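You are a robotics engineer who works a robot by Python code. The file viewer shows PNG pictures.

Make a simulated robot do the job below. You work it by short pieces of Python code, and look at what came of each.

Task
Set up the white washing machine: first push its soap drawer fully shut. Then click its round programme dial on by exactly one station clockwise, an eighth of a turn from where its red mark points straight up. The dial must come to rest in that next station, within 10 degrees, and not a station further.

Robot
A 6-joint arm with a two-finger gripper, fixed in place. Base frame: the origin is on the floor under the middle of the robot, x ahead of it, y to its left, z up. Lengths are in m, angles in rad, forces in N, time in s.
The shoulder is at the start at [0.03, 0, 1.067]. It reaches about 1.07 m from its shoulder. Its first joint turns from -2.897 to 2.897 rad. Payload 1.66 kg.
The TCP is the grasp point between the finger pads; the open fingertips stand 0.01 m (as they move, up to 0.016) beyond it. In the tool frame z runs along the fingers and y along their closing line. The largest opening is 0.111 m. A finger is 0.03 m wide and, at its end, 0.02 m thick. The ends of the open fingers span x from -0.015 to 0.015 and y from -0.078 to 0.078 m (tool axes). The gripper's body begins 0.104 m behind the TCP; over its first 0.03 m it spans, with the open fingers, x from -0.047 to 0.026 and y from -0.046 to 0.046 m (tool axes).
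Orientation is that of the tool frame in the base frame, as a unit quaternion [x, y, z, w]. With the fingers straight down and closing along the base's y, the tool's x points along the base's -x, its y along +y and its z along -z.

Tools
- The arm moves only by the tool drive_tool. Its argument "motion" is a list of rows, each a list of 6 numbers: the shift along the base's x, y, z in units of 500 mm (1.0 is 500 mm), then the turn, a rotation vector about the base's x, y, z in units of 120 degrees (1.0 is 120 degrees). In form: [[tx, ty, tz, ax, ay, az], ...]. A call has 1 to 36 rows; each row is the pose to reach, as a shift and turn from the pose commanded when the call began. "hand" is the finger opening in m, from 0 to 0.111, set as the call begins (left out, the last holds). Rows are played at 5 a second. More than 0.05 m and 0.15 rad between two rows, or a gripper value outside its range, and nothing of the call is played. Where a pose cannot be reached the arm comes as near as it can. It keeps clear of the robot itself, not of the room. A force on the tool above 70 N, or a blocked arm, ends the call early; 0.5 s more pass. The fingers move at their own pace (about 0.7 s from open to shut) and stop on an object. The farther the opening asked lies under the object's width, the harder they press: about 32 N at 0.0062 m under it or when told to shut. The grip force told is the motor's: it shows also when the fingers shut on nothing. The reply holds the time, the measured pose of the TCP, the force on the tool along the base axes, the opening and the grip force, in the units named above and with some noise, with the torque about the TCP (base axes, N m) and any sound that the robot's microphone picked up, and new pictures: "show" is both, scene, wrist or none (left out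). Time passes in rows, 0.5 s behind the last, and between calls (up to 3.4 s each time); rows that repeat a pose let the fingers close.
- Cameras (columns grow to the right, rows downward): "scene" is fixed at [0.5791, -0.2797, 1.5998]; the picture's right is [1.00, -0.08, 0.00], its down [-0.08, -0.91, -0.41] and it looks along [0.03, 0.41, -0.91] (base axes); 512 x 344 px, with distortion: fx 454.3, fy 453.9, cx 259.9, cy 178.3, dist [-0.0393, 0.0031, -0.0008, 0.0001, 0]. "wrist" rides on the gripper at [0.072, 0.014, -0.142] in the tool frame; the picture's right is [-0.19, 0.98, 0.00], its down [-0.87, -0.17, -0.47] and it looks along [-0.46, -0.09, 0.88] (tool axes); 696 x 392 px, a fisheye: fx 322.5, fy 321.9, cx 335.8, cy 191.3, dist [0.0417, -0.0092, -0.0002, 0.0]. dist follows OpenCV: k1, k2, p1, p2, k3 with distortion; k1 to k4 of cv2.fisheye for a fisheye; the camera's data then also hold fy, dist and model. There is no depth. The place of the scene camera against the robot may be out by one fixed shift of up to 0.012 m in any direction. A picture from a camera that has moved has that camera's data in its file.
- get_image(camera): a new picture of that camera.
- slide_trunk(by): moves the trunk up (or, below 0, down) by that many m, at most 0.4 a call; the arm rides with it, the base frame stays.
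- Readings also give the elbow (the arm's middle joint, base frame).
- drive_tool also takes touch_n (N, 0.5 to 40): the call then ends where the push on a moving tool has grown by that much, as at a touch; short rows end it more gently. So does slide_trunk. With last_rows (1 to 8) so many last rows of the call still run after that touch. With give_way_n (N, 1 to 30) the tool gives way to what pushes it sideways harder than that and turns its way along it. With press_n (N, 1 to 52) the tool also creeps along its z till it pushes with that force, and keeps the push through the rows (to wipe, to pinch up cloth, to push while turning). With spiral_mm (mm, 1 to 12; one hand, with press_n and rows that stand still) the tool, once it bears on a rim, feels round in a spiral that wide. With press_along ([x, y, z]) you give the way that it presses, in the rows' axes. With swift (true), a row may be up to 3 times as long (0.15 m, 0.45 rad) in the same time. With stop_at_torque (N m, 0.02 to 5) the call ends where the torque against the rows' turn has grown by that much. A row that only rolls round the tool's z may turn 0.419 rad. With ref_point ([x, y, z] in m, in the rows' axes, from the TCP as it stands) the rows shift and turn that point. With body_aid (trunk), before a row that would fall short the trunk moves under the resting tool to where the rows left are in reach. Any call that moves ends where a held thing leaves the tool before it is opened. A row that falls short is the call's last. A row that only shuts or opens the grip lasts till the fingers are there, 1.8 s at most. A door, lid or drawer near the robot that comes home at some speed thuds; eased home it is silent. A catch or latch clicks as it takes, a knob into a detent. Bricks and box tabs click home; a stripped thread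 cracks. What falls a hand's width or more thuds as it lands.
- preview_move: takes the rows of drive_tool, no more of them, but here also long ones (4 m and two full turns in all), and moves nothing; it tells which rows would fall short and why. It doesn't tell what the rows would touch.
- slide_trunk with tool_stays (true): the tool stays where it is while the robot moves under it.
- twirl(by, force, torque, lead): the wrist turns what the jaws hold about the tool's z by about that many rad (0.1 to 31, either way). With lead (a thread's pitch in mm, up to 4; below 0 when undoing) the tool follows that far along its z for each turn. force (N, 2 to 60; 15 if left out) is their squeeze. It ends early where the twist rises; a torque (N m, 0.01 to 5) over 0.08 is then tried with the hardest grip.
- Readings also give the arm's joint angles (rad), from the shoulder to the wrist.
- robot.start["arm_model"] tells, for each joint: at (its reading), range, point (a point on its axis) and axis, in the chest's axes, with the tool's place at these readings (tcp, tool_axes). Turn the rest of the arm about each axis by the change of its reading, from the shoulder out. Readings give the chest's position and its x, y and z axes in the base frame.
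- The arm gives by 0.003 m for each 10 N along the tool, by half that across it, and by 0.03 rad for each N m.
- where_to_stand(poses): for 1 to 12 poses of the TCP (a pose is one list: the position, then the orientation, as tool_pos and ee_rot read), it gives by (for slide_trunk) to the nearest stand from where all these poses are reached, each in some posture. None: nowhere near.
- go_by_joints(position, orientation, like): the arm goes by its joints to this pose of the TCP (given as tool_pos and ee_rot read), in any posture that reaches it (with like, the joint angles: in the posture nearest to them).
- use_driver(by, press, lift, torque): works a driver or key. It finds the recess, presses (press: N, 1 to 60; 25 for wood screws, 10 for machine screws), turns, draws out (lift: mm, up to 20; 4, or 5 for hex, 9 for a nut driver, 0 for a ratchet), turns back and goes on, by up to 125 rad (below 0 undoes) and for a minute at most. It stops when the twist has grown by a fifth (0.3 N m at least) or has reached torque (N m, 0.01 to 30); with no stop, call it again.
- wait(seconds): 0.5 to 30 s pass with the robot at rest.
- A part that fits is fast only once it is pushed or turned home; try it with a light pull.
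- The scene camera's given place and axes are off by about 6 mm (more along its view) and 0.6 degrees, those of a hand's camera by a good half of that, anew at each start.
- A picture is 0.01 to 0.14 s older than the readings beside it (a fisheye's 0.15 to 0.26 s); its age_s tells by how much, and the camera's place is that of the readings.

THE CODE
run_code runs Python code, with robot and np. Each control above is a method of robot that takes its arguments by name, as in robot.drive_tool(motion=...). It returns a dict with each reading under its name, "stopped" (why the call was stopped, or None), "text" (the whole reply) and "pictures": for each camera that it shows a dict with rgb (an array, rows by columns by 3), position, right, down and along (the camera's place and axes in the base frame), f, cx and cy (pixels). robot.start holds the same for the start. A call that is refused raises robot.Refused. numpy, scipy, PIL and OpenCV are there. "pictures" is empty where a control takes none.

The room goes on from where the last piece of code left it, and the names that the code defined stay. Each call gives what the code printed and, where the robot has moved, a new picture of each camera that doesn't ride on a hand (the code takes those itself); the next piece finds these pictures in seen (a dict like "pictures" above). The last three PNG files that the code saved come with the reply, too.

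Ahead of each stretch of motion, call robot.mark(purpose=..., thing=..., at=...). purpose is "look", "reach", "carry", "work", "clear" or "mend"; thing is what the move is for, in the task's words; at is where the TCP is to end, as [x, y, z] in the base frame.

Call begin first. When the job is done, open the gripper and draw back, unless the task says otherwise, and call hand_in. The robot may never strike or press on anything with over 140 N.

Request:
begin()

```text
The code runs in /workdir/runs/start0.
clock: 0.0
tool_pos: [0.5548, -0.2729, 0.9595]
ee_rot: [0.0, 1.0, -0.001, -0.001]
contact_force: [-0.4, 0.8, -0.1]
ft_torque: [0.04, -0.03, -0.01]
gripper_width: 0.1109
finger_force: 0.1
joint angles: [0.478, 0.55, 0.0, 2.108, 0.0, 1.571, -0.478]
elbow: [0.2083, -0.0917, 1.3877]
trunk travel left (down, up): [-0.064, 0.526]
chest position: [0.0001, 0.0001, 1.0662]
chest axes: [[1.0, 0.0004, 0.0], [-0.0004, 1.0, 0.0], [0.0, 0.0, 1.0]]
at 0 s; pictures: scene
```

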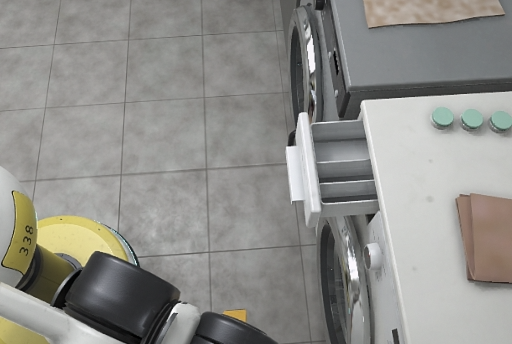

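```python
from PIL import Image
import cv2
for k,v in robot.start.items():
    if k!='pictures': print(k, v)
s=robot.get_image(camera='scene'); w=robot.get_image(camera='wrist')
print(s.keys())
for r in (s,w):
    for c,p in r['pictures'].items():
        print(c,{k:v for k,v in p.items() if k!='rgb'})
S0=s['pictures']['scene']; W0=w['pictures']['wrist']
Image.fromarray(S0['rgb']).resize((1536,1032),Image.LANCZOS).save('s.png')
Image.fromarray(W0['rgb']).resize((1392,784),Image.LANCZOS).save('w.png')
```

```text
stopped None
text clock: 0.0
tool_pos: [0.5548, -0.2729, 0.9595]
ee_rot: [0.0, 1.0, -0.001, -0.001]
contact_force: [-0.4, 0.8, -0.1]
ft_torque: [0.04, -0.03, -0.01]
gripper_width: 0.1109
finger_force: 0.1
joint angles: [0.478, 0.55, 0.0, 2.108, 0.0, 1.571, -0.478]
elbow: [0.2083, -0.0917, 1.3877]
trunk travel left (down, up): [-0.064, 0.526]
chest position: [0.0001, 0.0001, 1.0662]
chest axes: [[1.0, 0.0004, 0.0], [-0.0004, 1.0, 0.0], [0.0, 0.0, 1.0]]
clock 0.0
tool_pos [0.5548, -0.2729, 0.9595]
ee_rot [0.0, 1.0, -0.001, -0.001]
contact_force [-0.4, 0.8, -0.1]
ft_torque [0.04, -0.03, -0.01]
gripper_width 0.1109
finger_force 0.1
joint angles [0.478, 0.55, 0.0, 2.108, 0.0, 1.571, -0.478]
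elbow [0.2083, -0.0917, 1.3877]
trunk travel left (down, up) [-0.064, 0.526]
chest position [0.0001, 0.0001, 1.0662]
chest axes [[1.0, 0.0004, 0.0], [-0.0004, 1.0, 0.0], [0.0, 0.0, 1.0]]
arm_model {'at': [0.47805, 0.54978, 0.0, 2.10871, 0.0, 1.5708, -0.47857], 'range': [[-2.86234, 2.86234], [-0.90757, 1.46608], [0.0, 0.0], [0.48869, 2.9147], [-2.86234, 2.86234], [-2.00713, 2.00713], [-3.00197, 3.00197]], 'point': [[0.03, 0.0, -0.1675], [0.03, 0.0, 0.0], [0.0821, -0.027, 0.0958], [0.2037, -0.09, 0.3192], [0.4672, -0.2265, 0.1422], [0.556, -0.2725, 0.1422], [0.556, -0.2725, 0.0772]], 'axis': [[0.0, 0.0, -1.0], [0.0, 0.0, 0.0], [0.0, 0.0, 0.0], [0.0, 0.0, 0.0], [0.8879, -0.4601, 0.0], [0.4601, 0.8879, -0.0001], [0.0, -0.0001, -1.0]], 'slides': [False, False, False, False, False, False, False], 'tcp': [0.556, -0.2726, -0.1077], 'tool_axes': [[-1.0, -0.0004, 0.0], [-0.0004, 1.0, -0.0001], [0.0, -0.0001, -1.0]]}
dict_keys(['stopped', 'text', 'taken', 'pictures'])
scene {'position': array([ 0.5791, -0.2797,  1.5998]), 'right': array([ 0.9966, -0.0827,  0.    ]), 'down': array([-0.0755, -0.9097, -0.4084]), 'along': array([ 0.0338,  0.407 , -0.9128]), 'f': 454.3, 'cx': 259.9, 'cy': 178.3, 'fy': 453.9, 'dist': array([-0.0393,  0.0031, -0.0008,  0.0001,  0.    ]), 'model': 'radial', 'age_s': 0.097}
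wrist {'position': array([ 0.4851, -0.2589,  1.1005]), 'right': array([1.884e-01, 9.821e-01, 3.000e-04]), 'down': array([ 0.8663, -0.1664,  0.4708]), 'along': array([ 0.4625, -0.0884, -0.8822]), 'f': 322.5, 'cx': 335.8, 'cy': 191.3, 'fy': 321.9, 'dist': array([ 0.0417, -0.0092, -0.0002,  0.    ]), 'model': 'fisheye', 'age_s': 0.201}
at 0 s; pictures: s.png, w.png
```

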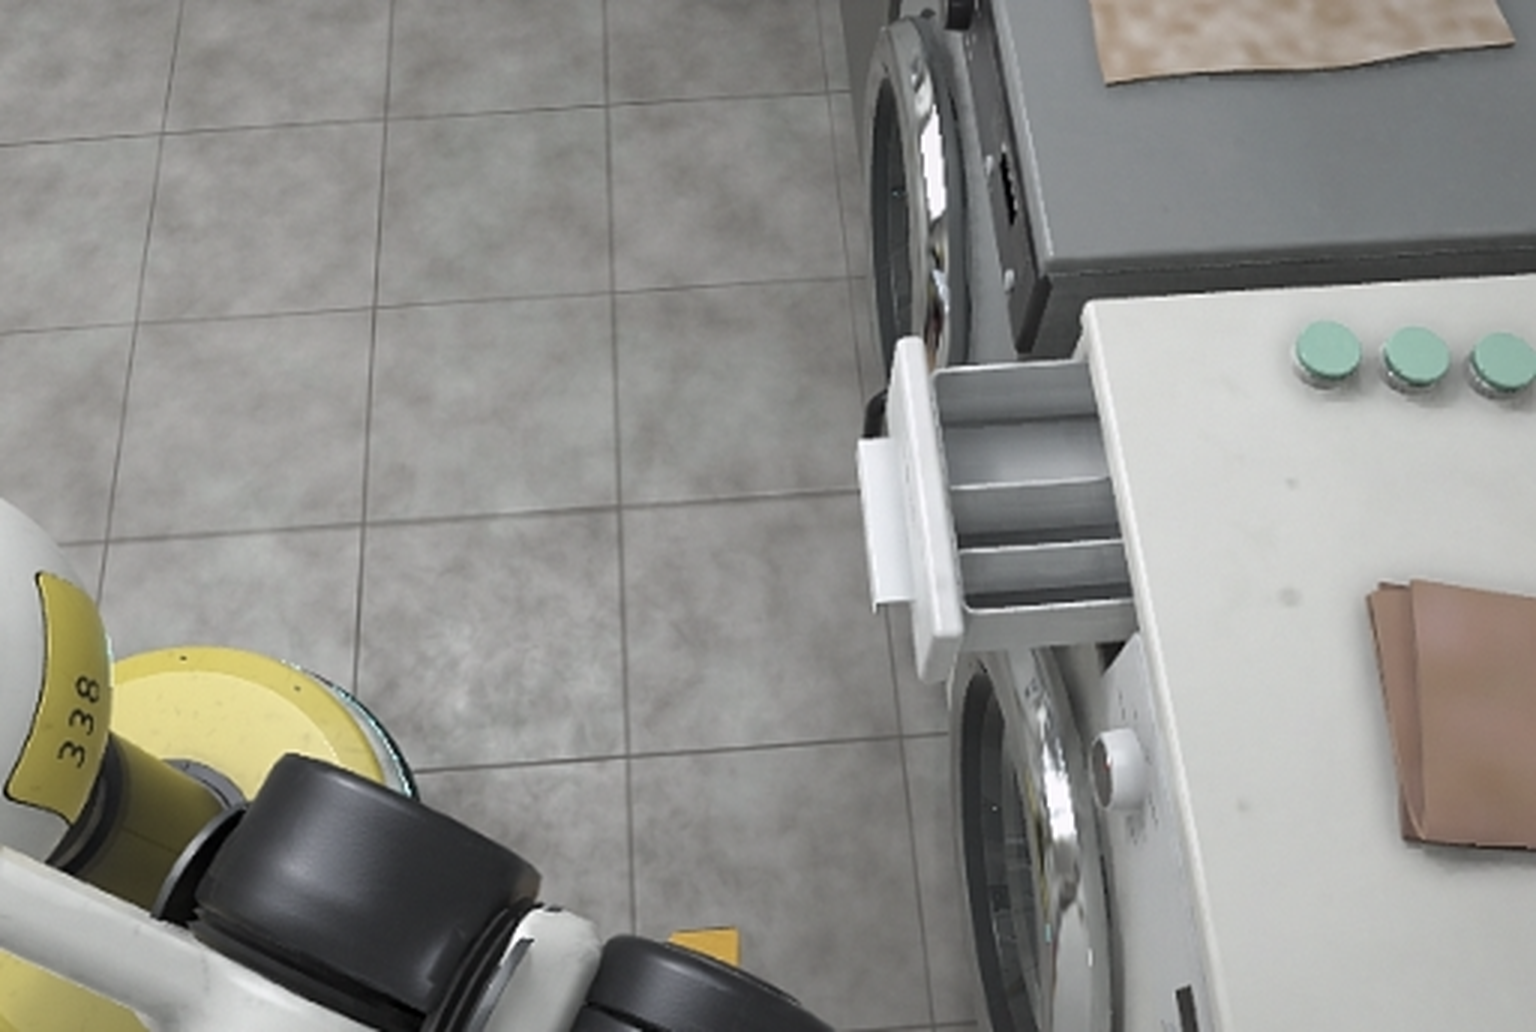

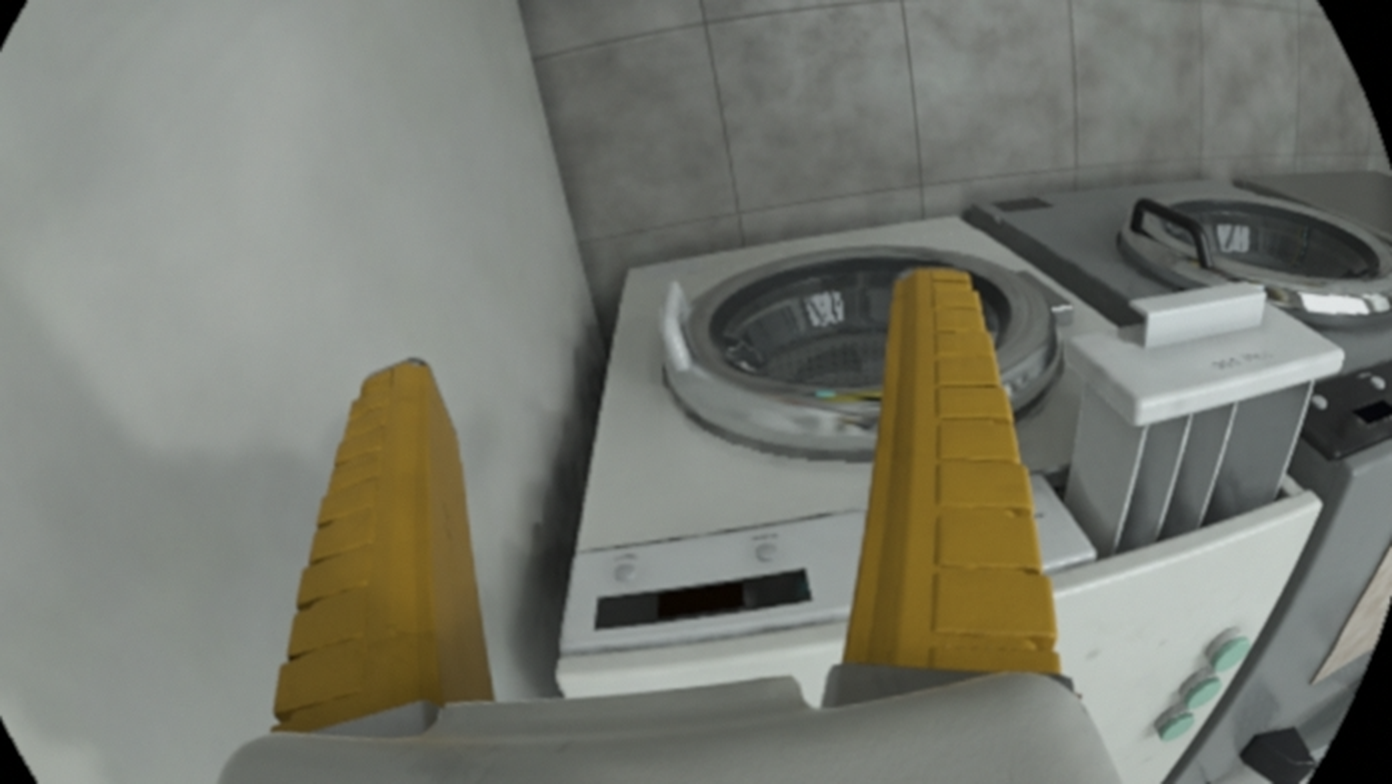

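```python
from scipy.spatial.transform import Rotation as Rot
def Kmat(p): return np.array([[p['f'],0,p['cx']],[0,p['fy'],p['cy']],[0,0,1.]])
def Rc(p): return np.array([p['right'],p['down'],p['along']])
def ray(p,uv):
    pt=np.array(uv,float).reshape(1,1,2)
    if p['model']=='fisheye': n=cv2.fisheye.undistortPoints(pt,Kmat(p),np.array(p['dist'],float))
    else: n=cv2.undistortPoints(pt,Kmat(p),np.array(p['dist'],float))
    d=Rc(p).T@np.r_[n.ravel(),1.]; return np.array(p['position']),d/np.linalg.norm(d)
def proj(p,X):
    X=np.atleast_2d(X); c=((X-p['position'])@Rc(p).T).reshape(-1,1,3)
    if p['model']=='fisheye': uv,_=cv2.fisheye.projectPoints(c,np.zeros(3),np.zeros(3),Kmat(p),np.array(p['dist'],float))
    else: uv,_=cv2.projectPoints(c,np.zeros(3),np.zeros(3),Kmat(p),np.array(p['dist'],float))
    return uv.reshape(-1,2)
def tri(*obs):
    A=np.zeros((3,3));b=np.zeros(3);rs=[ray(p,uv) for p,uv in obs]
    for o,d in rs:
        M=np.eye(3)-np.outer(d,d);A+=M;b+=M@o
    X=np.linalg.solve(A,b)
    return X.round(4),[round(float(np.linalg.norm(np.cross(X-o,d))),4) for o,d in rs]
def hit(p,uv,ax,val):
    o,d=ray(p,uv); return (o+d*(val-o[ax])/d[ax]).round(4)
def crop(p,x0,y0,x1,y1,k,name,pts=None):
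    im=cv2.resize(p['rgb'][y0:y1,x0:x1],None,fx=k,fy=k,interpolation=cv2.INTER_CUBIC)
    im=np.ascontiguousarray(im)
    for x in range((x0//10+1)*10,x1,10):
        X=int((x-x0+.5)*k); cv2.line(im,(X,0),(X,8),(255,0,0),1); cv2.putText(im,str(x),(X-12,20),0,.35,(255,0,0),1)
    for y in range((y0//10+1)*10,y1,10):
        Y=int((y-y0+.5)*k); cv2.line(im,(0,Y),(8,Y),(255,0,0),1); cv2.putText(im,str(y),(10,Y+4),0,.35,(255,0,0),1)
    if pts is not None:
        for u,v in pts: cv2.circle(im,(int((u-x0+.5)*k),int((v-y0+.5)*k)),2,(0,0,255),-1)
    Image.fromarray(im).save(name)
crop(S0,275,90,405,290,6,'s.png')
crop(W0,500,125,690,310,6,'w.png')
```

```text
at 0 s; pictures: s.png, w.png
```

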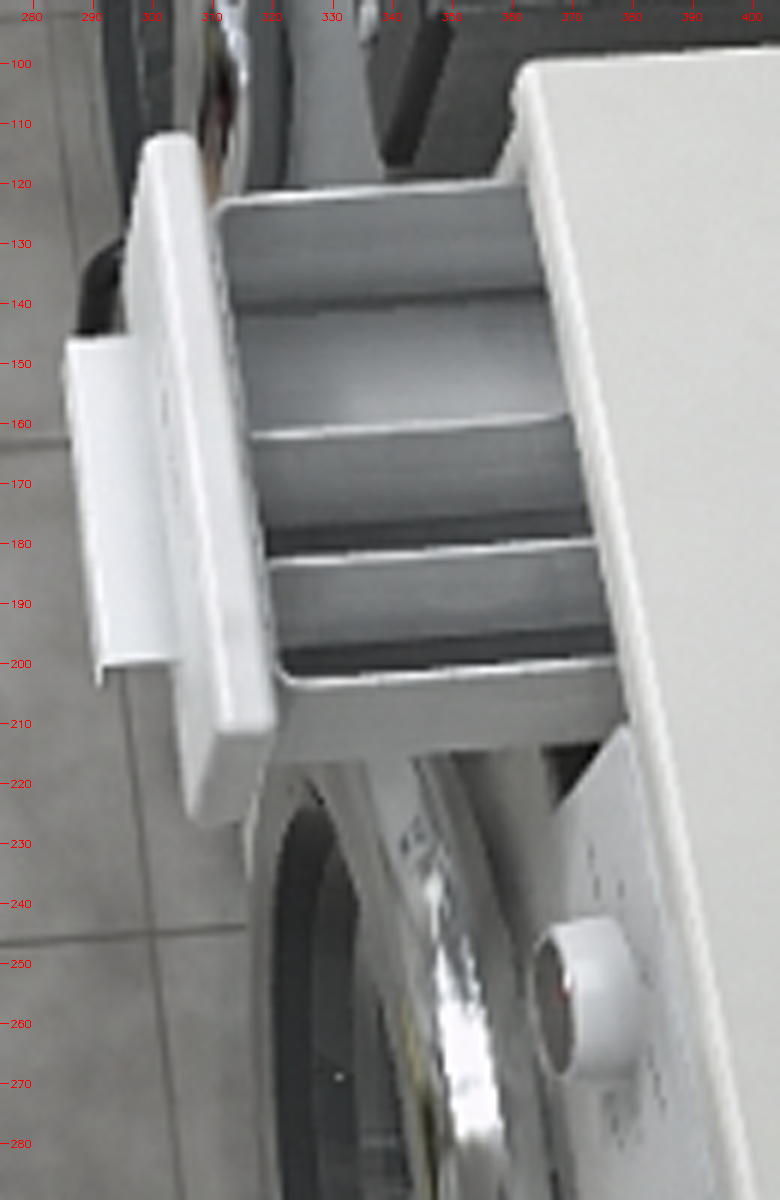

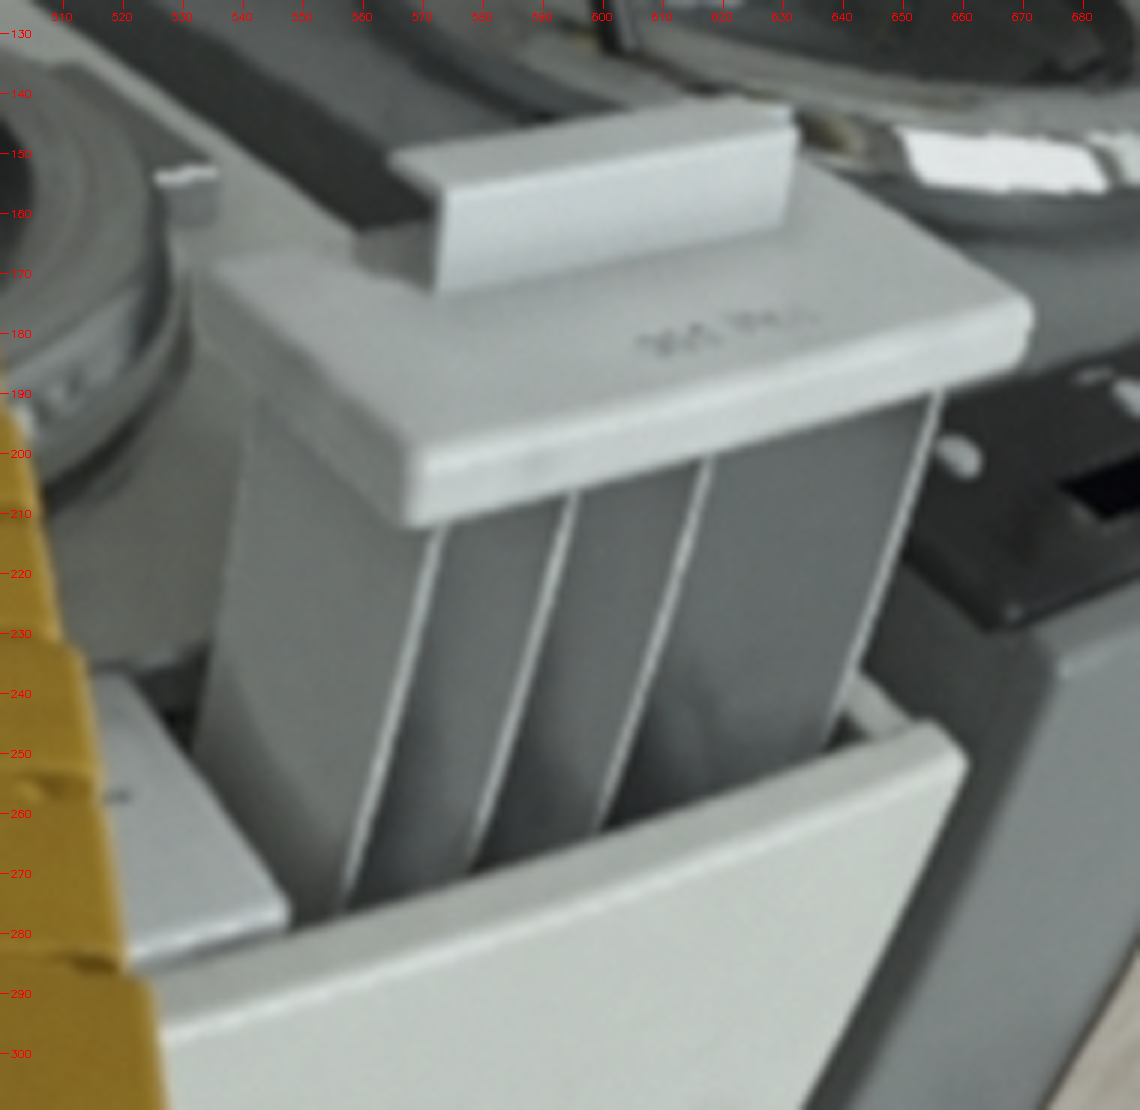

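```python
pairs={'dr top front y-':((311,210.5),(568,200)),'dr top front y+':((298.5,112.5),(671,175)),
'dr bot front y-':((306,226),(533,169)),
'handle top front y-':((291,200),(573.5,156)),'handle top front y+':((285.5,146),(632.5,145)),
'handle root y-':((304,199.5),(572,173)),'handle root y+':((298,145.5),(630,161.5)),
'top corner':((362.5,100),(660.5,251.5)),'panel top y+':((378.5,210.5),(547.5,276)),'panel bot y+':((367,225),(521,237)),
'jar1':((1329/3,346/3),(1230/2,653/2)),'jar3':((1503/3,360/3),(1177/2,726/2))}
for k,(a,b) in pairs.items(): print(k,tri((S0,a),(W0,b)))
for uv in [(520/2,0),(580/2,240/2),(600/2,330/2),(630/2,270/2),(955/2,216/2)]: print('floor',hit(W0,uv,2,0))
for uv in [(362.5,100),(382,200),(400,290),(410,340)]: print('edge',hit(S0,uv,2,0.85))
```

```text
dr top front y- (array([ 0.7001, -0.0049,  0.8107]), [0.0053, 0.0053])
dr top front y+ (array([0.7014, 0.2096, 0.8113]), [0.0033, 0.0033])
dr bot front y- (array([ 0.699 , -0.0057,  0.7213]), [0.0053, 0.0053])
handle top front y- (array([0.672 , 0.0418, 0.7524]), [0.005, 0.005])
handle top front y+ (array([0.6729, 0.1672, 0.7509]), [0.0028, 0.0028])
handle root y- (array([0.6969, 0.0398, 0.7561]), [0.0042, 0.0042])
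handle root y+ (array([0.6988, 0.1641, 0.7547]), [0.0027, 0.0027])
top corner (array([0.8269, 0.2104, 0.8401]), [0.0028, 0.0028])
panel top y+ (array([ 0.8211, -0.0169,  0.8174]), [0.0038, 0.0038])
panel bot y+ (array([ 0.8212, -0.0138,  0.7225]), [0.0041, 0.0041])
jar1 (array([0.9701, 0.1519, 0.857 ]), [0.0031, 0.0031])
jar3 (array([1.0785, 0.1323, 0.8589]), [0.0022, 0.0022])
floor [ 0.3249 -0.4777  0.    ]
floor [ 0.7515 -0.4739  0.    ]
floor [ 0.9276 -0.4792  0.    ]
floor [ 0.8238 -0.3991  0.    ]
floor [0.8207 0.2033 0.    ]
edge [0.8218 0.206  0.85  ]
edge [ 0.8194 -0.0055  0.85  ]
edge [ 0.819  -0.1644  0.85  ]
edge [ 0.819  -0.2429  0.85  ]
at 0 s; pictures: none, as the robot has not moved
```

```python
print('dial',hit(S0,(366.5,257),0,0.79),hit(S0,(366.5,257),2,0.77))
def rows(d,rv=(0,0,0),n=None,smooth=True):
    d=np.array(d,float);rv=np.array(rv,float)
    k=1.5 if smooth else 1
    if n is None: n=int(max(1,np.ceil(k*np.linalg.norm(d)/0.048),np.ceil(k*np.linalg.norm(rv)/0.14)))
    t=np.arange(1,n+1)/n
    if smooth: t=3*t**2-2*t**3
    return [list(map(float,np.r_[d*a/0.5,rv*a/np.radians(120)])) for a in t]
p0=np.array(robot.start['tool_pos']);R0=Rot.from_quat(robot.start['ee_rot'])
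Rh=Rot.from_matrix(np.array([[0,0,-1],[0,1,0],[1,0,0]]).T)
print(Rh.as_quat())
pre=np.array([0.62,0.10,0.787])
m=rows(pre-p0,(Rh*R0.inv()).as_rotvec());print(len(m))
print(robot.preview_move(motion=m)['text'])
q=list(Rh.as_quat())
print(robot.where_to_stand(poses=[[0.62,0.10,0.787]+q,[0.82,0.10,0.787]+q,[0.81,-0.09,0.77]+q,[0.70,-0.09,0.77]+q])['text'])
```

```text
dial [ 0.79   -0.0904  0.7871] [ 0.7944 -0.0864  0.77  ]
[0.         0.70710678 0.         0.70710678]
17
would fall short: row 9, 10, 11, 12, 13, 14, 15, 16, 17 (row 9: joint 3 at its end (1 is at the shoulder); short by 0.012 m and 0.035 rad; no clear posture reaches the last pose from here; with body_aid the robot looks for a place from which the rows are in reach)
by: None
at 0 s; pictures: scene
```

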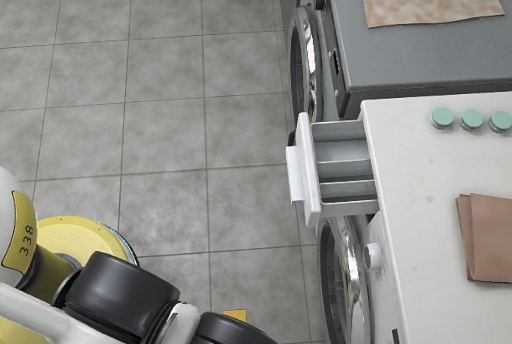

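```python
def Rt(pitch,yaw=0,roll=0):
    return Rot.from_euler('z',yaw,degrees=True)*Rot.from_euler('y',pitch,degrees=True)*Rh*Rot.from_euler('z',roll,degrees=True)
for P in ([0.62,0.10,0.787],[0.66,0.10,0.787],[0.70,0.10,0.787],[0.76,0.10,0.787],[0.82,0.10,0.787],[0.81,-0.09,0.77],[0.76,-0.09,0.77],[0.70,-0.09,0.77]):
    out=[]
    for pit in (0,10,20,30,45,60):
        r=robot.where_to_stand(poses=[P+list(map(float,Rt(pit).as_quat()))]); out.append(r.get('by'))
    print(P,out)
print(r)
```

```text
[0.62, 0.1, 0.787] [None, None, None, None, None, 0.0]
[0.66, 0.1, 0.787] [None, None, None, None, None, 0.0]
[0.7, 0.1, 0.787] [None, None, None, None, 0.0, 0.0]
[0.76, 0.1, 0.787] [None, None, None, 0.0, 0.0, 0.0]
[0.82, 0.1, 0.787] [0.0, 0.0, 0.0, 0.0, 0.0, 0.0]
[0.81, -0.09, 0.77] [None, None, 0.0, 0.0, 0.0, 0.0]
[0.76, -0.09, 0.77] [None, None, None, 0.0, 0.0, 0.0]
[0.7, -0.09, 0.77] [None, None, None, None, 0.0, 0.0]
{'stopped': None, 'text': 'by: 0.0', 'by': 0.0, 'pictures': {}}
at 0 s; pictures: scene
```

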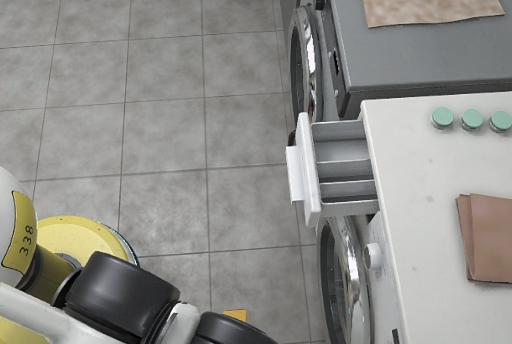

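```python
def row(P,R,pa,Ra): return list(map(float,np.r_[(np.array(P)-pa)/0.5,(R*Ra.inv()).as_rotvec()/np.radians(120)]))
for P,pit in [([0.81,-0.09,0.77],0),([0.81,-0.09,0.77],10),([0.81,-0.09,0.77],20),([0.76,-0.09,0.77],0),([0.76,-0.09,0.77],20),([0.81,-0.09,0.834],0),([0.78,-0.09,0.834],0),([0.76,-0.09,0.834],0),([0.81,-0.09,0.67],0),([0.81,-0.09,0.57],0),([0.66,0.1,0.787],45),([0.66,0.1,0.85],45),([0.66,0.1,0.85],30),([0.66,0.1,0.787],0)]:
    r=robot.preview_move(motion=[row(P,Rt(60),p0,R0),row(P,Rt(pit),p0,R0)])
    print(P,pit,r['text'])
print(r)
```

```text
[0.81, -0.09, 0.77] 0 would fall short: row 2 (row 2: joint 3 at its end (1 is at the shoulder); short by 0.003 m and 0.157 rad; no clear posture reaches the last pose from here; it does with the tool turned by [0.0, 0.262, 0.0] rad about the base axes; with body_aid the robot looks for a place from which the rows are in reach)
[0.81, -0.09, 0.77] 10 every row is in reach
[0.81, -0.09, 0.77] 20 every row is in reach
[0.76, -0.09, 0.77] 0 would fall short: row 2 (row 2: joint 3 at its end (1 is at the shoulder); short by 0.002 m and 0.489 rad; no clear posture reaches the last pose from here; it does with the tool turned by [0.0, 0.524, 0.0] rad about the base axes; with body_aid the robot looks for a place from which the rows are in reach)
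[0.76, -0.09, 0.77] 20 would fall short: row 2 (row 2: joint 3 at its end (1 is at the shoulder); short by 0.001 m and 0.14 rad; no clear posture reaches the last pose from here; it does with the tool turned by [-0.07, 0.192, -0.175] rad about the base axes; with body_aid the robot looks for a place from which the rows are in reach)
[0.81, -0.09, 0.834] 0 every row is in reach
[0.78, -0.09, 0.834] 0 would fall short: row 2 (row 2: joint 3 at its end (1 is at the shoulder); short by 0.001 m and 0.244 rad; no clear posture reaches the last pose from here; it does with the tool turned by [0.0, 0.262, 0.0] rad about the base axes; with body_aid the robot looks for a place from which the rows are in reach)
[0.76, -0.09, 0.834] 0 would fall short: row 2 (row 2: joint 3 at its end (1 is at the shoulder); short by 0.002 m and 0.332 rad; no clear posture reaches the last pose from here; it does with the tool turned by [0.0, 0.367, -0.367] rad about the base axes; with body_aid the robot looks for a place from which the rows are in reach)
[0.81, -0.09, 0.67] 0 would fall short: row 2 (row 2: joint 2, 3 at its end (1 is at the shoulder); short by 0.001 m and 0.419 rad; no clear posture reaches the last pose from here; it does with the tool turned by [0.0, 0.524, 0.0] rad about the base axes; with body_aid the robot looks for a place from which the rows are in reach)
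[0.81, -0.09, 0.57] 0 would fall short: row 1, 2 (row 1: joint 2 at its end (1 is at the shoulder); short by 0.033 m and 0.035 rad; no clear posture reaches the last pose from here; with body_aid the robot looks for a place from which the rows are in reach)
[0.66, 0.1, 0.787] 45 every row is in reach
[0.66, 0.1, 0.85] 45 every row is in reach
[0.66, 0.1, 0.85] 30 would fall short: row 2 (row 2: joint 3 at its end (1 is at the shoulder); short by 0.001 m and 0.105 rad; the last pose is in reach with the trunk moved by -0.05 m; with body_aid the robot looks for a place from which the rows are in reach)
[0.66, 0.1, 0.787] 0 would fall short: row 2 (row 2: joint 3 at its end (1 is at the shoulder); short by 0.002 m and 0.803 rad; no clear posture reaches the last pose from here; with body_aid the robot looks for a place from which the rows are in reach)
{'stopped': None, 'text': 'would fall short: row 2 (row 2: joint 3 at its end (1 is at the shoulder); short by 0.002 m and 0.803 rad; no clear posture reaches the last pose from here; with body_aid the robot looks for a place from which the rows are in reach)', 'would fall short': 'row 2 (row 2: joint 3 at its end (1 is at the shoulder); short by 0.002 m and 0.803 rad; no clear posture reaches the last pose from here; with body_aid the robot looks for a place from which the rows are in reach)', 'pictures': {}}
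at 0 s; pictures: scene
```

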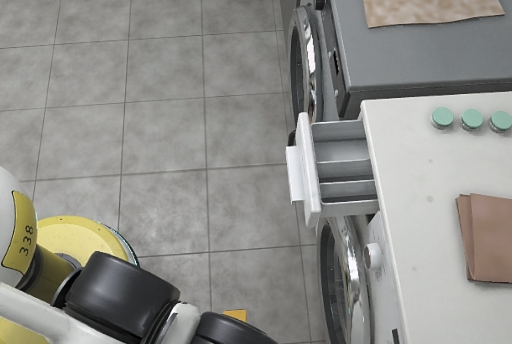

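```python
pre=np.array([0.645,0.10,0.795])
robot.mark(purpose='reach',thing='soap drawer',at=list(map(float,pre)))
r=robot.slide_trunk(by=-0.06);print(r['text'])
p1=np.array(r['tool_pos']);R1=Rot.from_quat(r['ee_rot'])
for pit in (35,40,45,50):
    m=rows(pre-p1,(Rt(pit)*R1.inv()).as_rotvec())
    print(pit,len(m),robot.preview_move(motion=m)['text'])
W1=robot.get_image(camera='wrist')['pictures']['wrist']
Image.fromarray(W1['rgb']).resize((1392,784),Image.LANCZOS).save('w.png')
```

```text
clock: 1.3
tool_pos: [0.5561, -0.273, 0.8991]
ee_rot: [0.0, 1.0, -0.001, -0.001]
contact_force: [-0.3, 0.5, -0.2]
ft_torque: [-0.02, -0.02, 0.02]
gripper_width: 0.1109
finger_force: 0.1
joint angles: [0.478, 0.55, 0.0, 2.108, 0.0, 1.571, -0.48]
elbow: [0.207, -0.0915, 1.3266]
trunk travel left (down, up): [-0.004, 0.586]
chest position: [0.0004, 0.0009, 1.0074]
chest axes: [[1.0, 0.0, 0.0], [0.0, 1.0, 0.0], [0.0, 0.0, 1.0]]
35 13 would fall short: row 12, 13 (row 12: joint 3 at its end (1 is at the shoulder); short by 0.015 m and 0.035 rad; no clear posture reaches the last pose from here; it does with the tool turned by [-0.157, 0.0, -0.209] rad about the base axes; with body_aid the robot looks for a place from which the rows are in reach)
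40 13 every row is in reach
45 13 every row is in reach
50 13 every row is in reach
at 1 s; pictures: scene, w.png
```

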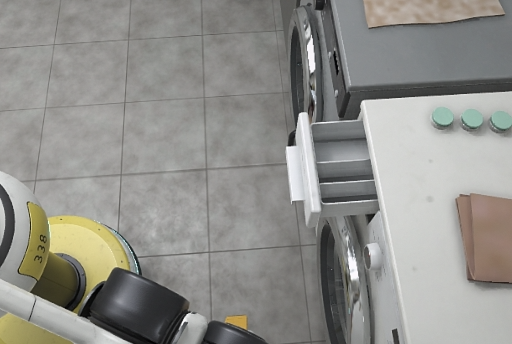

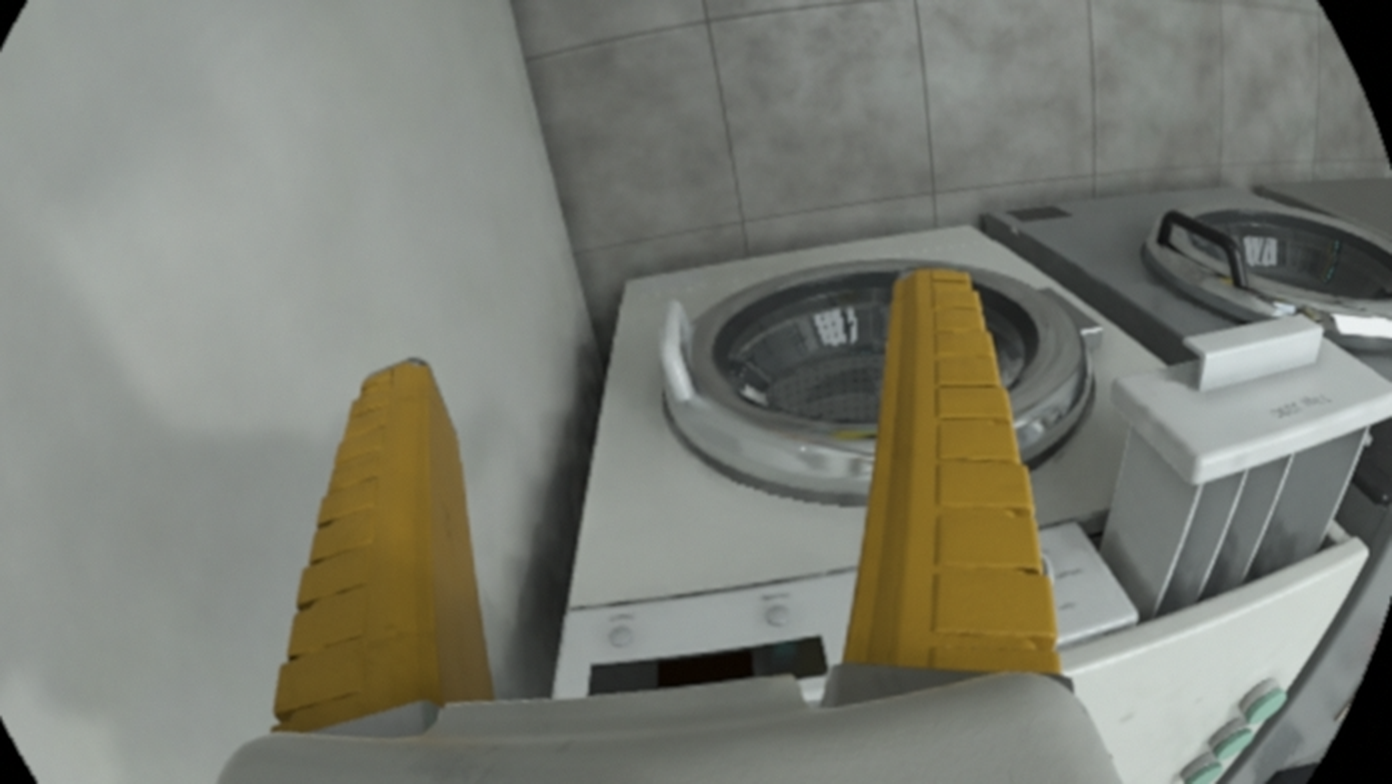

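```python
Rcmd=Rt(42);pcmd=pre.copy()
r=robot.drive_tool(motion=rows(pre-p1,(Rcmd*R1.inv()).as_rotvec()),hand=0.0);print(r['text'])
W2=robot.get_image(camera='wrist')['pictures']['wrist']
Image.fromarray(W2['rgb']).resize((1392,784),Image.LANCZOS).save('w.png')
```

```text
clock: 4.4
tool_pos: [0.6448, 0.1026, 0.7958]
ee_rot: [0.0, 0.913, -0.002, 0.408]
contact_force: [-0.4, -0.9, 0.0]
ft_torque: [-0.01, -0.02, 0.0]
gripper_width: 0.0002
finger_force: 21.7
joint angles: [-0.234, 0.703, 0.0, 2.854, -0.257, 0.759, 0.344]
elbow: [0.2653, 0.0576, 1.2929]
joints allow a turn about the tool's z of: [2.618, -3.316]
trunk travel left (down, up): [-0.004, 0.586]
chest position: [0.0004, 0.0009, 1.0073]
chest axes: [[1.0, 0.0, 0.0], [0.0, 1.0, 0.0], [0.0, 0.0, 1.0]]
at 4 s; pictures: scene, w.png
```

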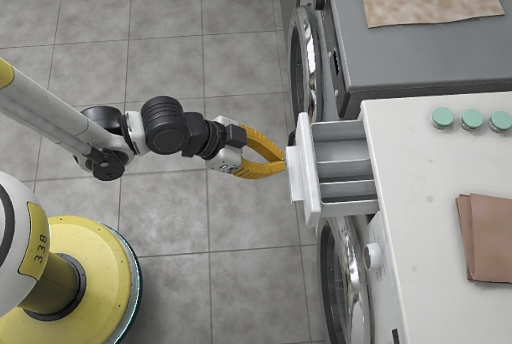

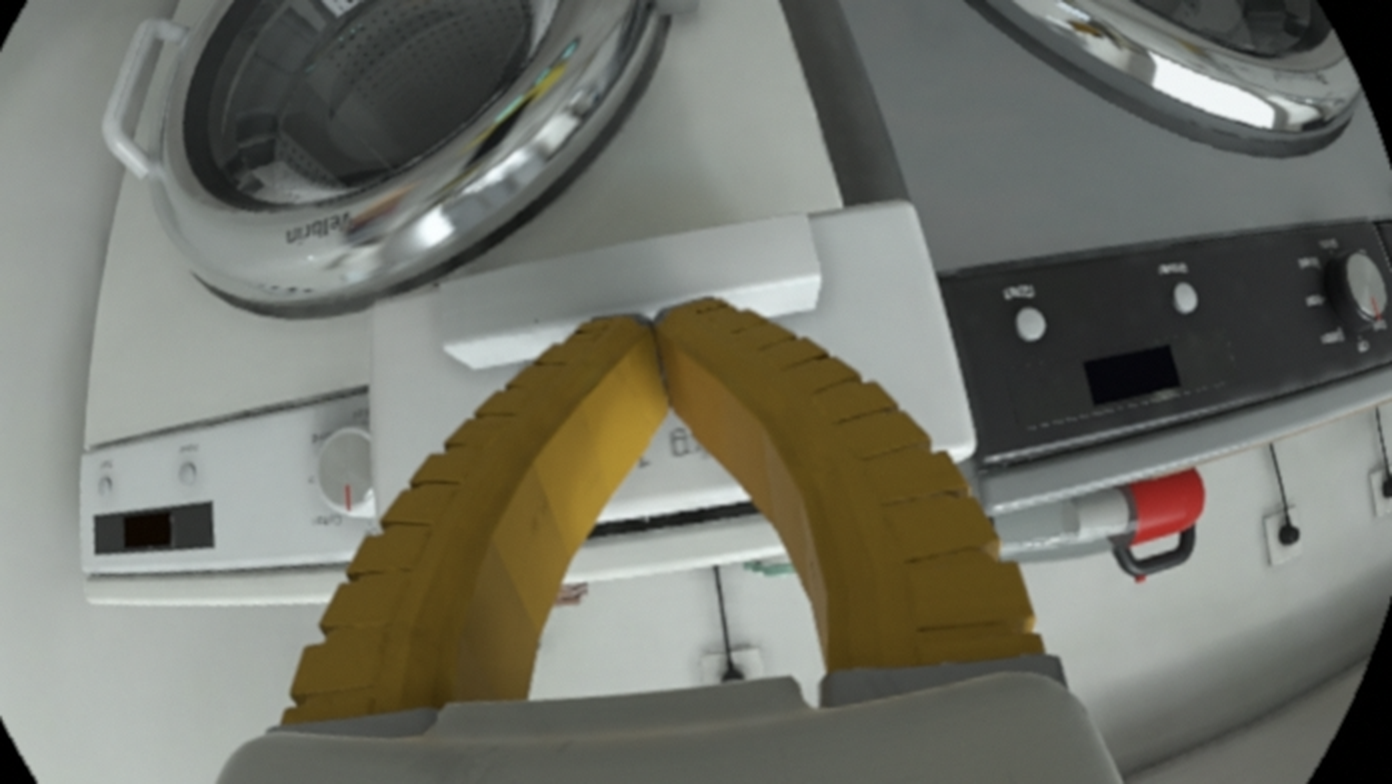

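```python
h=lambda a,b:(a/2-0.25,b/2-0.25)
print('top y+',tri((W0,(671,175)),(W2,h(976,452))),tri((S0,(298.5,112.5)),(W2,h(976,452))))
print('bot y-',tri((W0,(533,169)),(W1,h(1113,383)),(W2,h(373,300))),tri((S0,(306,226)),(W2,h(373,300))))
print('h front y-',tri((W0,(573.5,156)),(W1,h(1203,357)),(W2,h(443,347))),tri((S0,(291,200)),(W2,h(443,347))))
print('h front y+',tri((W0,(632.5,145)),(W1,h(1322,325)),(W2,h(821,272))),tri((S0,(285.5,146)),(W2,h(821,272))))
print('h root y-',tri((W0,(572,173)),(W1,h(1199,391)),(W2,h(473,369))))
print('dial',tri((S0,(366.5,257)),(W2,h(346,468))))
print('btn',tri((W0,h(766,551)),(W1,h(776,613)),(W2,h(188,470))),tri((W0,h(625,571)),(W1,h(620,634)),(W2,h(105,483))))
print(proj(seen['scene'],np.array(r['tool_pos'])))
crop(seen['scene'],220,100,340,230,7,'s.png',proj(seen['scene'],np.array(r['tool_pos'])+Rcmd.apply([[0,0,0],[-0.015,0,0.012],[0.015,0,0.012]])))
```

```text
top y+ (array([0.6951, 0.1892, 0.823 ]), [0.0006, 0.0006]) (array([0.6977, 0.196 , 0.826 ]), [0.0058, 0.0058])
bot y- (array([ 0.6979, -0.0164,  0.7307]), [0.0014, 0.0017, 0.0004]) (array([ 0.6917, -0.0087,  0.7356]), [0.0035, 0.0035])
h front y- (array([0.67  , 0.0269, 0.7656]), [0.0019, 0.0013, 0.0011]) (array([0.6643, 0.0347, 0.771 ]), [0.0041, 0.0041])
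h front y+ (array([0.667 , 0.1463, 0.7659]), [0.0005, 0.0004, 0.0001]) (array([0.6683, 0.1523, 0.7685]), [0.0066, 0.0066])
h root y- (array([0.6934, 0.0272, 0.7673]), [0.0009, 0.0004, 0.0006])
dial (array([ 0.7899, -0.0912,  0.7786]), [0.0034, 0.0034])
btn (array([ 0.8131, -0.2527,  0.7579]), [0.0004, 0.0006, 0.0009]) (array([ 0.8127, -0.357 ,  0.7582]), [0.0004, 0.0003, 0.0004])
[[277.15042276 165.88707529]]
at 4 s; pictures: s.png
```

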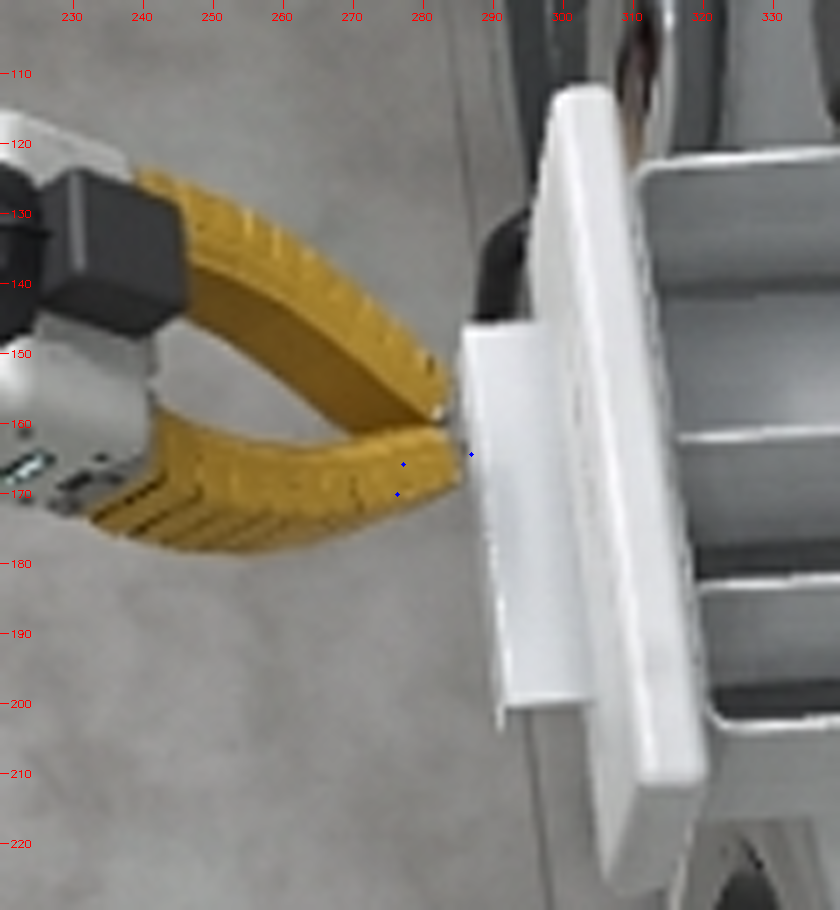

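```python
robot.mark(purpose='work',thing='soap drawer',at=[0.80,0.087,0.80])
pts=[[0.652,0.094,0.798],[0.660,0.089,0.80],[0.668,0.087,0.80]]+[[x,0.087,0.80] for x in np.arange(0.678,0.7885,0.01)]+[[x,0.087,0.80] for x in np.arange(0.790,0.8105,0.002)]
m=[row(P,Rcmd,pcmd,Rcmd) for P in pts]
print(len(m),robot.preview_move(motion=m)['text'])
r=robot.drive_tool(motion=m,touch_n=22);print(r['text'])
W3=robot.get_image(camera='wrist')['pictures']['wrist']
Image.fromarray(W3['rgb']).resize((1392,784),Image.LANCZOS).save('w.png')
S3=robot.get_image(camera='scene')['pictures']['scene']
crop(S3,275,90,405,290,6,'s.png')
```

```text
26 every row is in reach
clock: 13.1
tool_pos: [0.7997, 0.0882, 0.7996]
ee_rot: [0.0, 0.915, -0.002, 0.404]
contact_force: [-5.2, 1.0, 0.8]
ft_torque: [0.03, 0.03, 0.0]
gripper_width: 0.0002
finger_force: 25.9
joint angles: [-0.15, 0.876, 0.0, 2.512, -0.164, 0.75, 0.218]
elbow: [0.3147, 0.043, 1.2492]
joints allow a turn about the tool's z of: [2.793, -3.142]
trunk travel left (down, up): [-0.005, 0.585]
chest position: [0.0002, 0.0009, 1.0073]
chest axes: [[1.0, 0.0, 0.0002], [0.0, 1.0, 0.0], [-0.0002, 0.0, 1.0]]
heard: click
stopped in row 26: the force on the tool changed by as much as was asked; the commanded pose now lies on the row's line, as far along as the tool got
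at 13 s; pictures: scene, w.png, s.png
```

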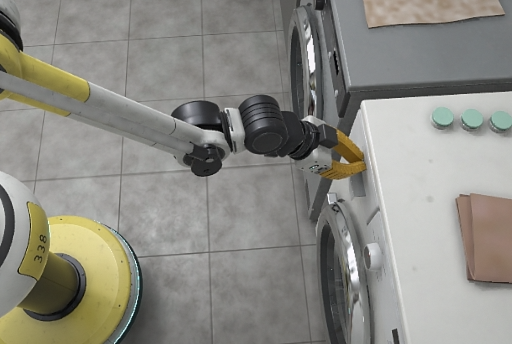

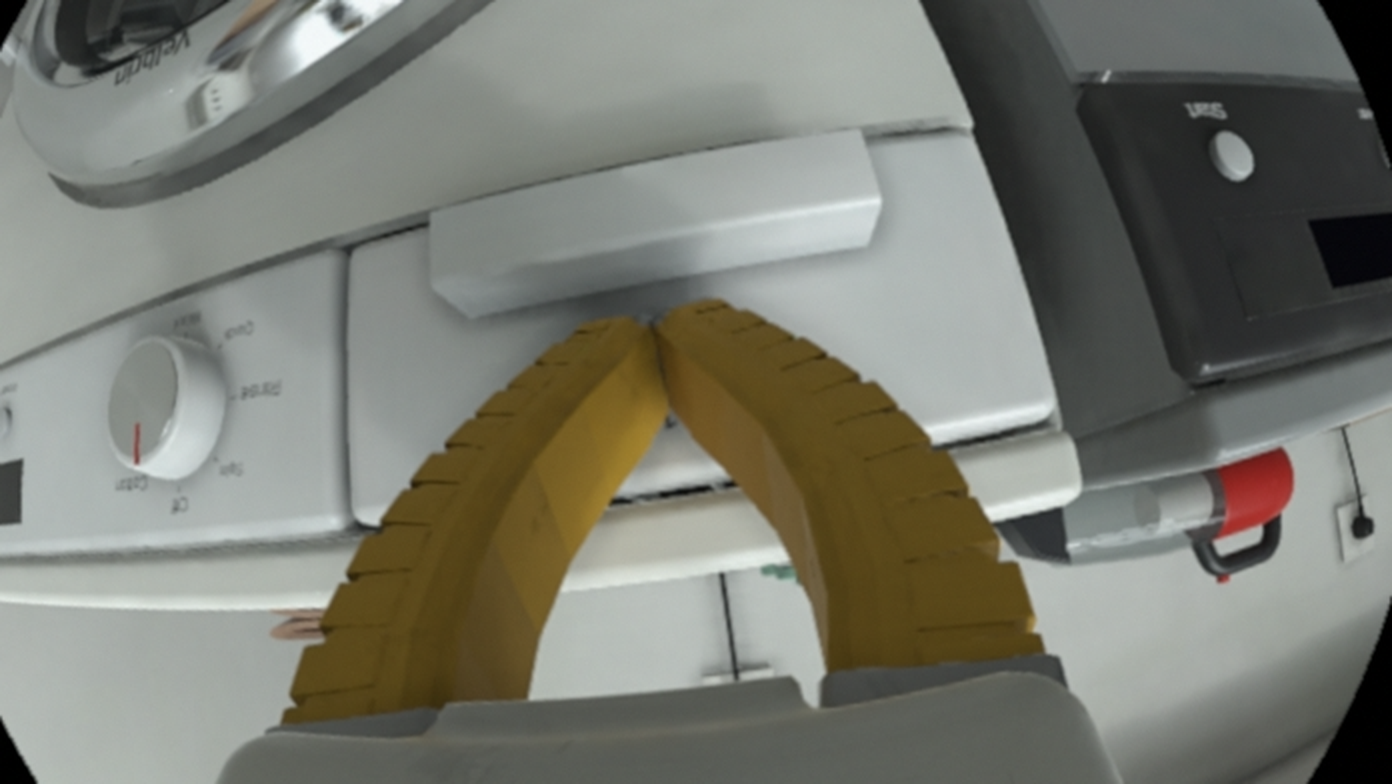

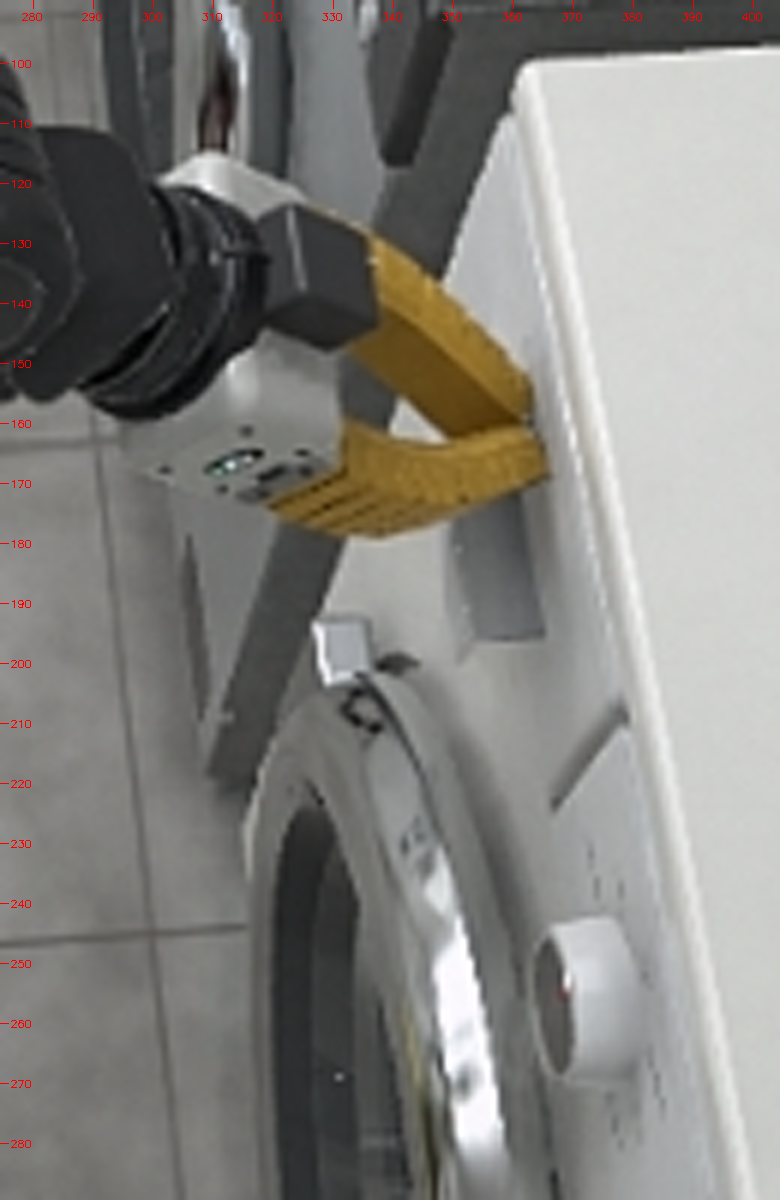

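```python
print('red top',tri((W2,h(349,510)),(W3,h(137,465))), tri((W2,h(349,510)),(W3,h(137,465)),(S0,(369.5,254))))
print('centre',tri((W2,h(346,468)),(W3,h(143,404))))
for x in (0.785,0.79,0.795): print(x,hit(W2,h(346,468),0,x),hit(W3,h(143,404),0,x))
print('drawer corner',hit(W3,h(1057,412),0,0.818),hit(W3,h(352,246),0,0.818))
crop(W3,40,145,150,265,8,'w.png')
p3=np.array(r['tool_pos'])
def bez(P,n):
    t=np.arange(1,n+1)/n;t=3*t**2-2*t**3;P=np.array(P,float)
    return [((1-a)**3*P[0]+3*a*(1-a)**2*P[1]+3*a*a*(1-a)*P[2]+a**3*P[3],a) for a in t]
for x,pit in [(0.75,20),(0.75,23),(0.75,26),(0.76,20),(0.77,15),(0.78,15),(0.79,10),(0.80,10),(0.80,5)]:
    m=[row(P,Rt(42+(pit-42)*a*a),p3,Rcmd) for P,a in bez([p3,[0.72,0.087,0.805],[0.72,-0.095,0.79],[x,-0.095,0.78]],12)]
    print(x,pit,robot.preview_move(motion=m)['text'])
```

```text
red top (array([ 0.7971, -0.0997,  0.7998]), [0.0005, 0.0005]) (array([ 0.7906, -0.0914,  0.8016]), [0.0033, 0.0004, 0.0031])
centre (array([ 0.8019, -0.104 ,  0.7758]), [0.0011, 0.0011])
0.785 [ 0.785  -0.0916  0.7781] [ 0.785  -0.082   0.7839]
0.79 [ 0.79   -0.0952  0.7771] [ 0.79   -0.0886  0.7818]
0.795 [ 0.795  -0.0987  0.7762] [ 0.795  -0.0952  0.7797]
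drawer corner [0.818  0.1901 0.8241] [ 0.818  -0.0188  0.7302]
0.75 20 every row is in reach
0.75 23 every row is in reach
0.75 26 every row is in reach
0.76 20 every row is in reach
0.77 15 every row is in reach
0.78 15 every row is in reach
0.79 10 every row is in reach
0.8 10 every row is in reach
0.8 5 every row is in reach
at 13 s; pictures: scene, w.png
```

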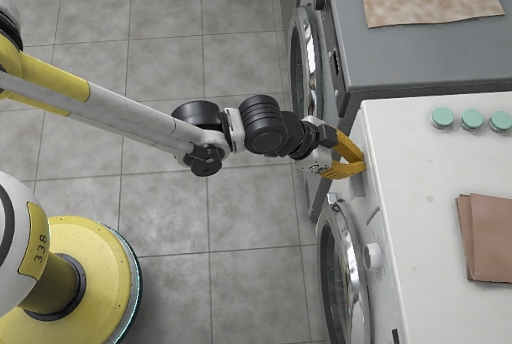

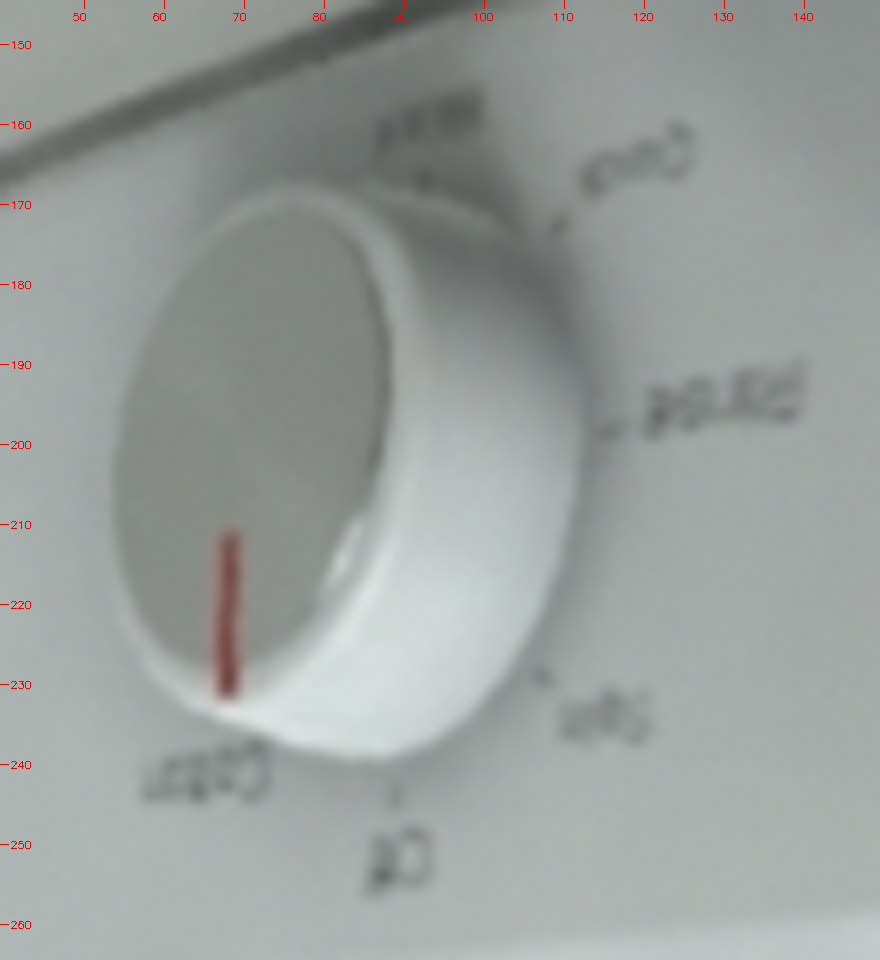

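```python
for uv in [(89,244),(92.5,167),(116,198.5)]: print(hit(W3,uv,0,0.818))
pg=np.array([0.755,-0.098,0.782])
robot.mark(purpose='reach',thing='programme dial',at=list(map(float,pg)))
m=[row(P,Rt(42+(20-42)*a*a),p3,Rcmd) for P,a in bez([p3,[0.72,0.087,0.805],[0.725,-0.06,0.79],pg],10)]
pv=robot.preview_move(motion=m)['text'];print(pv)
assert pv.startswith('every')
r=robot.drive_tool(motion=m,hand=0.08);print(r['text'])
Rcmd=Rt(20)
W4=robot.get_image(camera='wrist')['pictures']['wrist']
Image.fromarray(W4['rgb']).resize((1392,784),Image.LANCZOS).save('w.png')
S4=robot.get_image(camera='scene')['pictures']['scene']
crop(S4,275,90,405,310,5,'s.png')
```

```text
[ 0.818  -0.1007  0.806 ]
[ 0.818  -0.1011  0.7458]
[ 0.818  -0.0714  0.776 ]
every row is in reach
clock: 15.5
tool_pos: [0.755, -0.0993, 0.7834]
ee_rot: [-0.003, 0.82, 0.001, 0.572]
contact_force: [-0.4, -0.4, -0.1]
ft_torque: [-0.01, 0.01, -0.02]
gripper_width: 0.0803
finger_force: 0.9
joint angles: [0.201, 1.018, 0.0, 2.902, 0.51, 0.403, -0.548]
elbow: [0.339, -0.061, 1.2052]
joints allow a turn about the tool's z of: [3.491, -2.443]
trunk travel left (down, up): [-0.005, 0.585]
chest position: [0.0005, 0.0008, 1.0073]
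chest axes: [[1.0, 0.0, -0.0001], [0.0, 1.0, 0.0], [0.0001, 0.0, 1.0]]
at 15 s; pictures: scene, w.png, s.png
```

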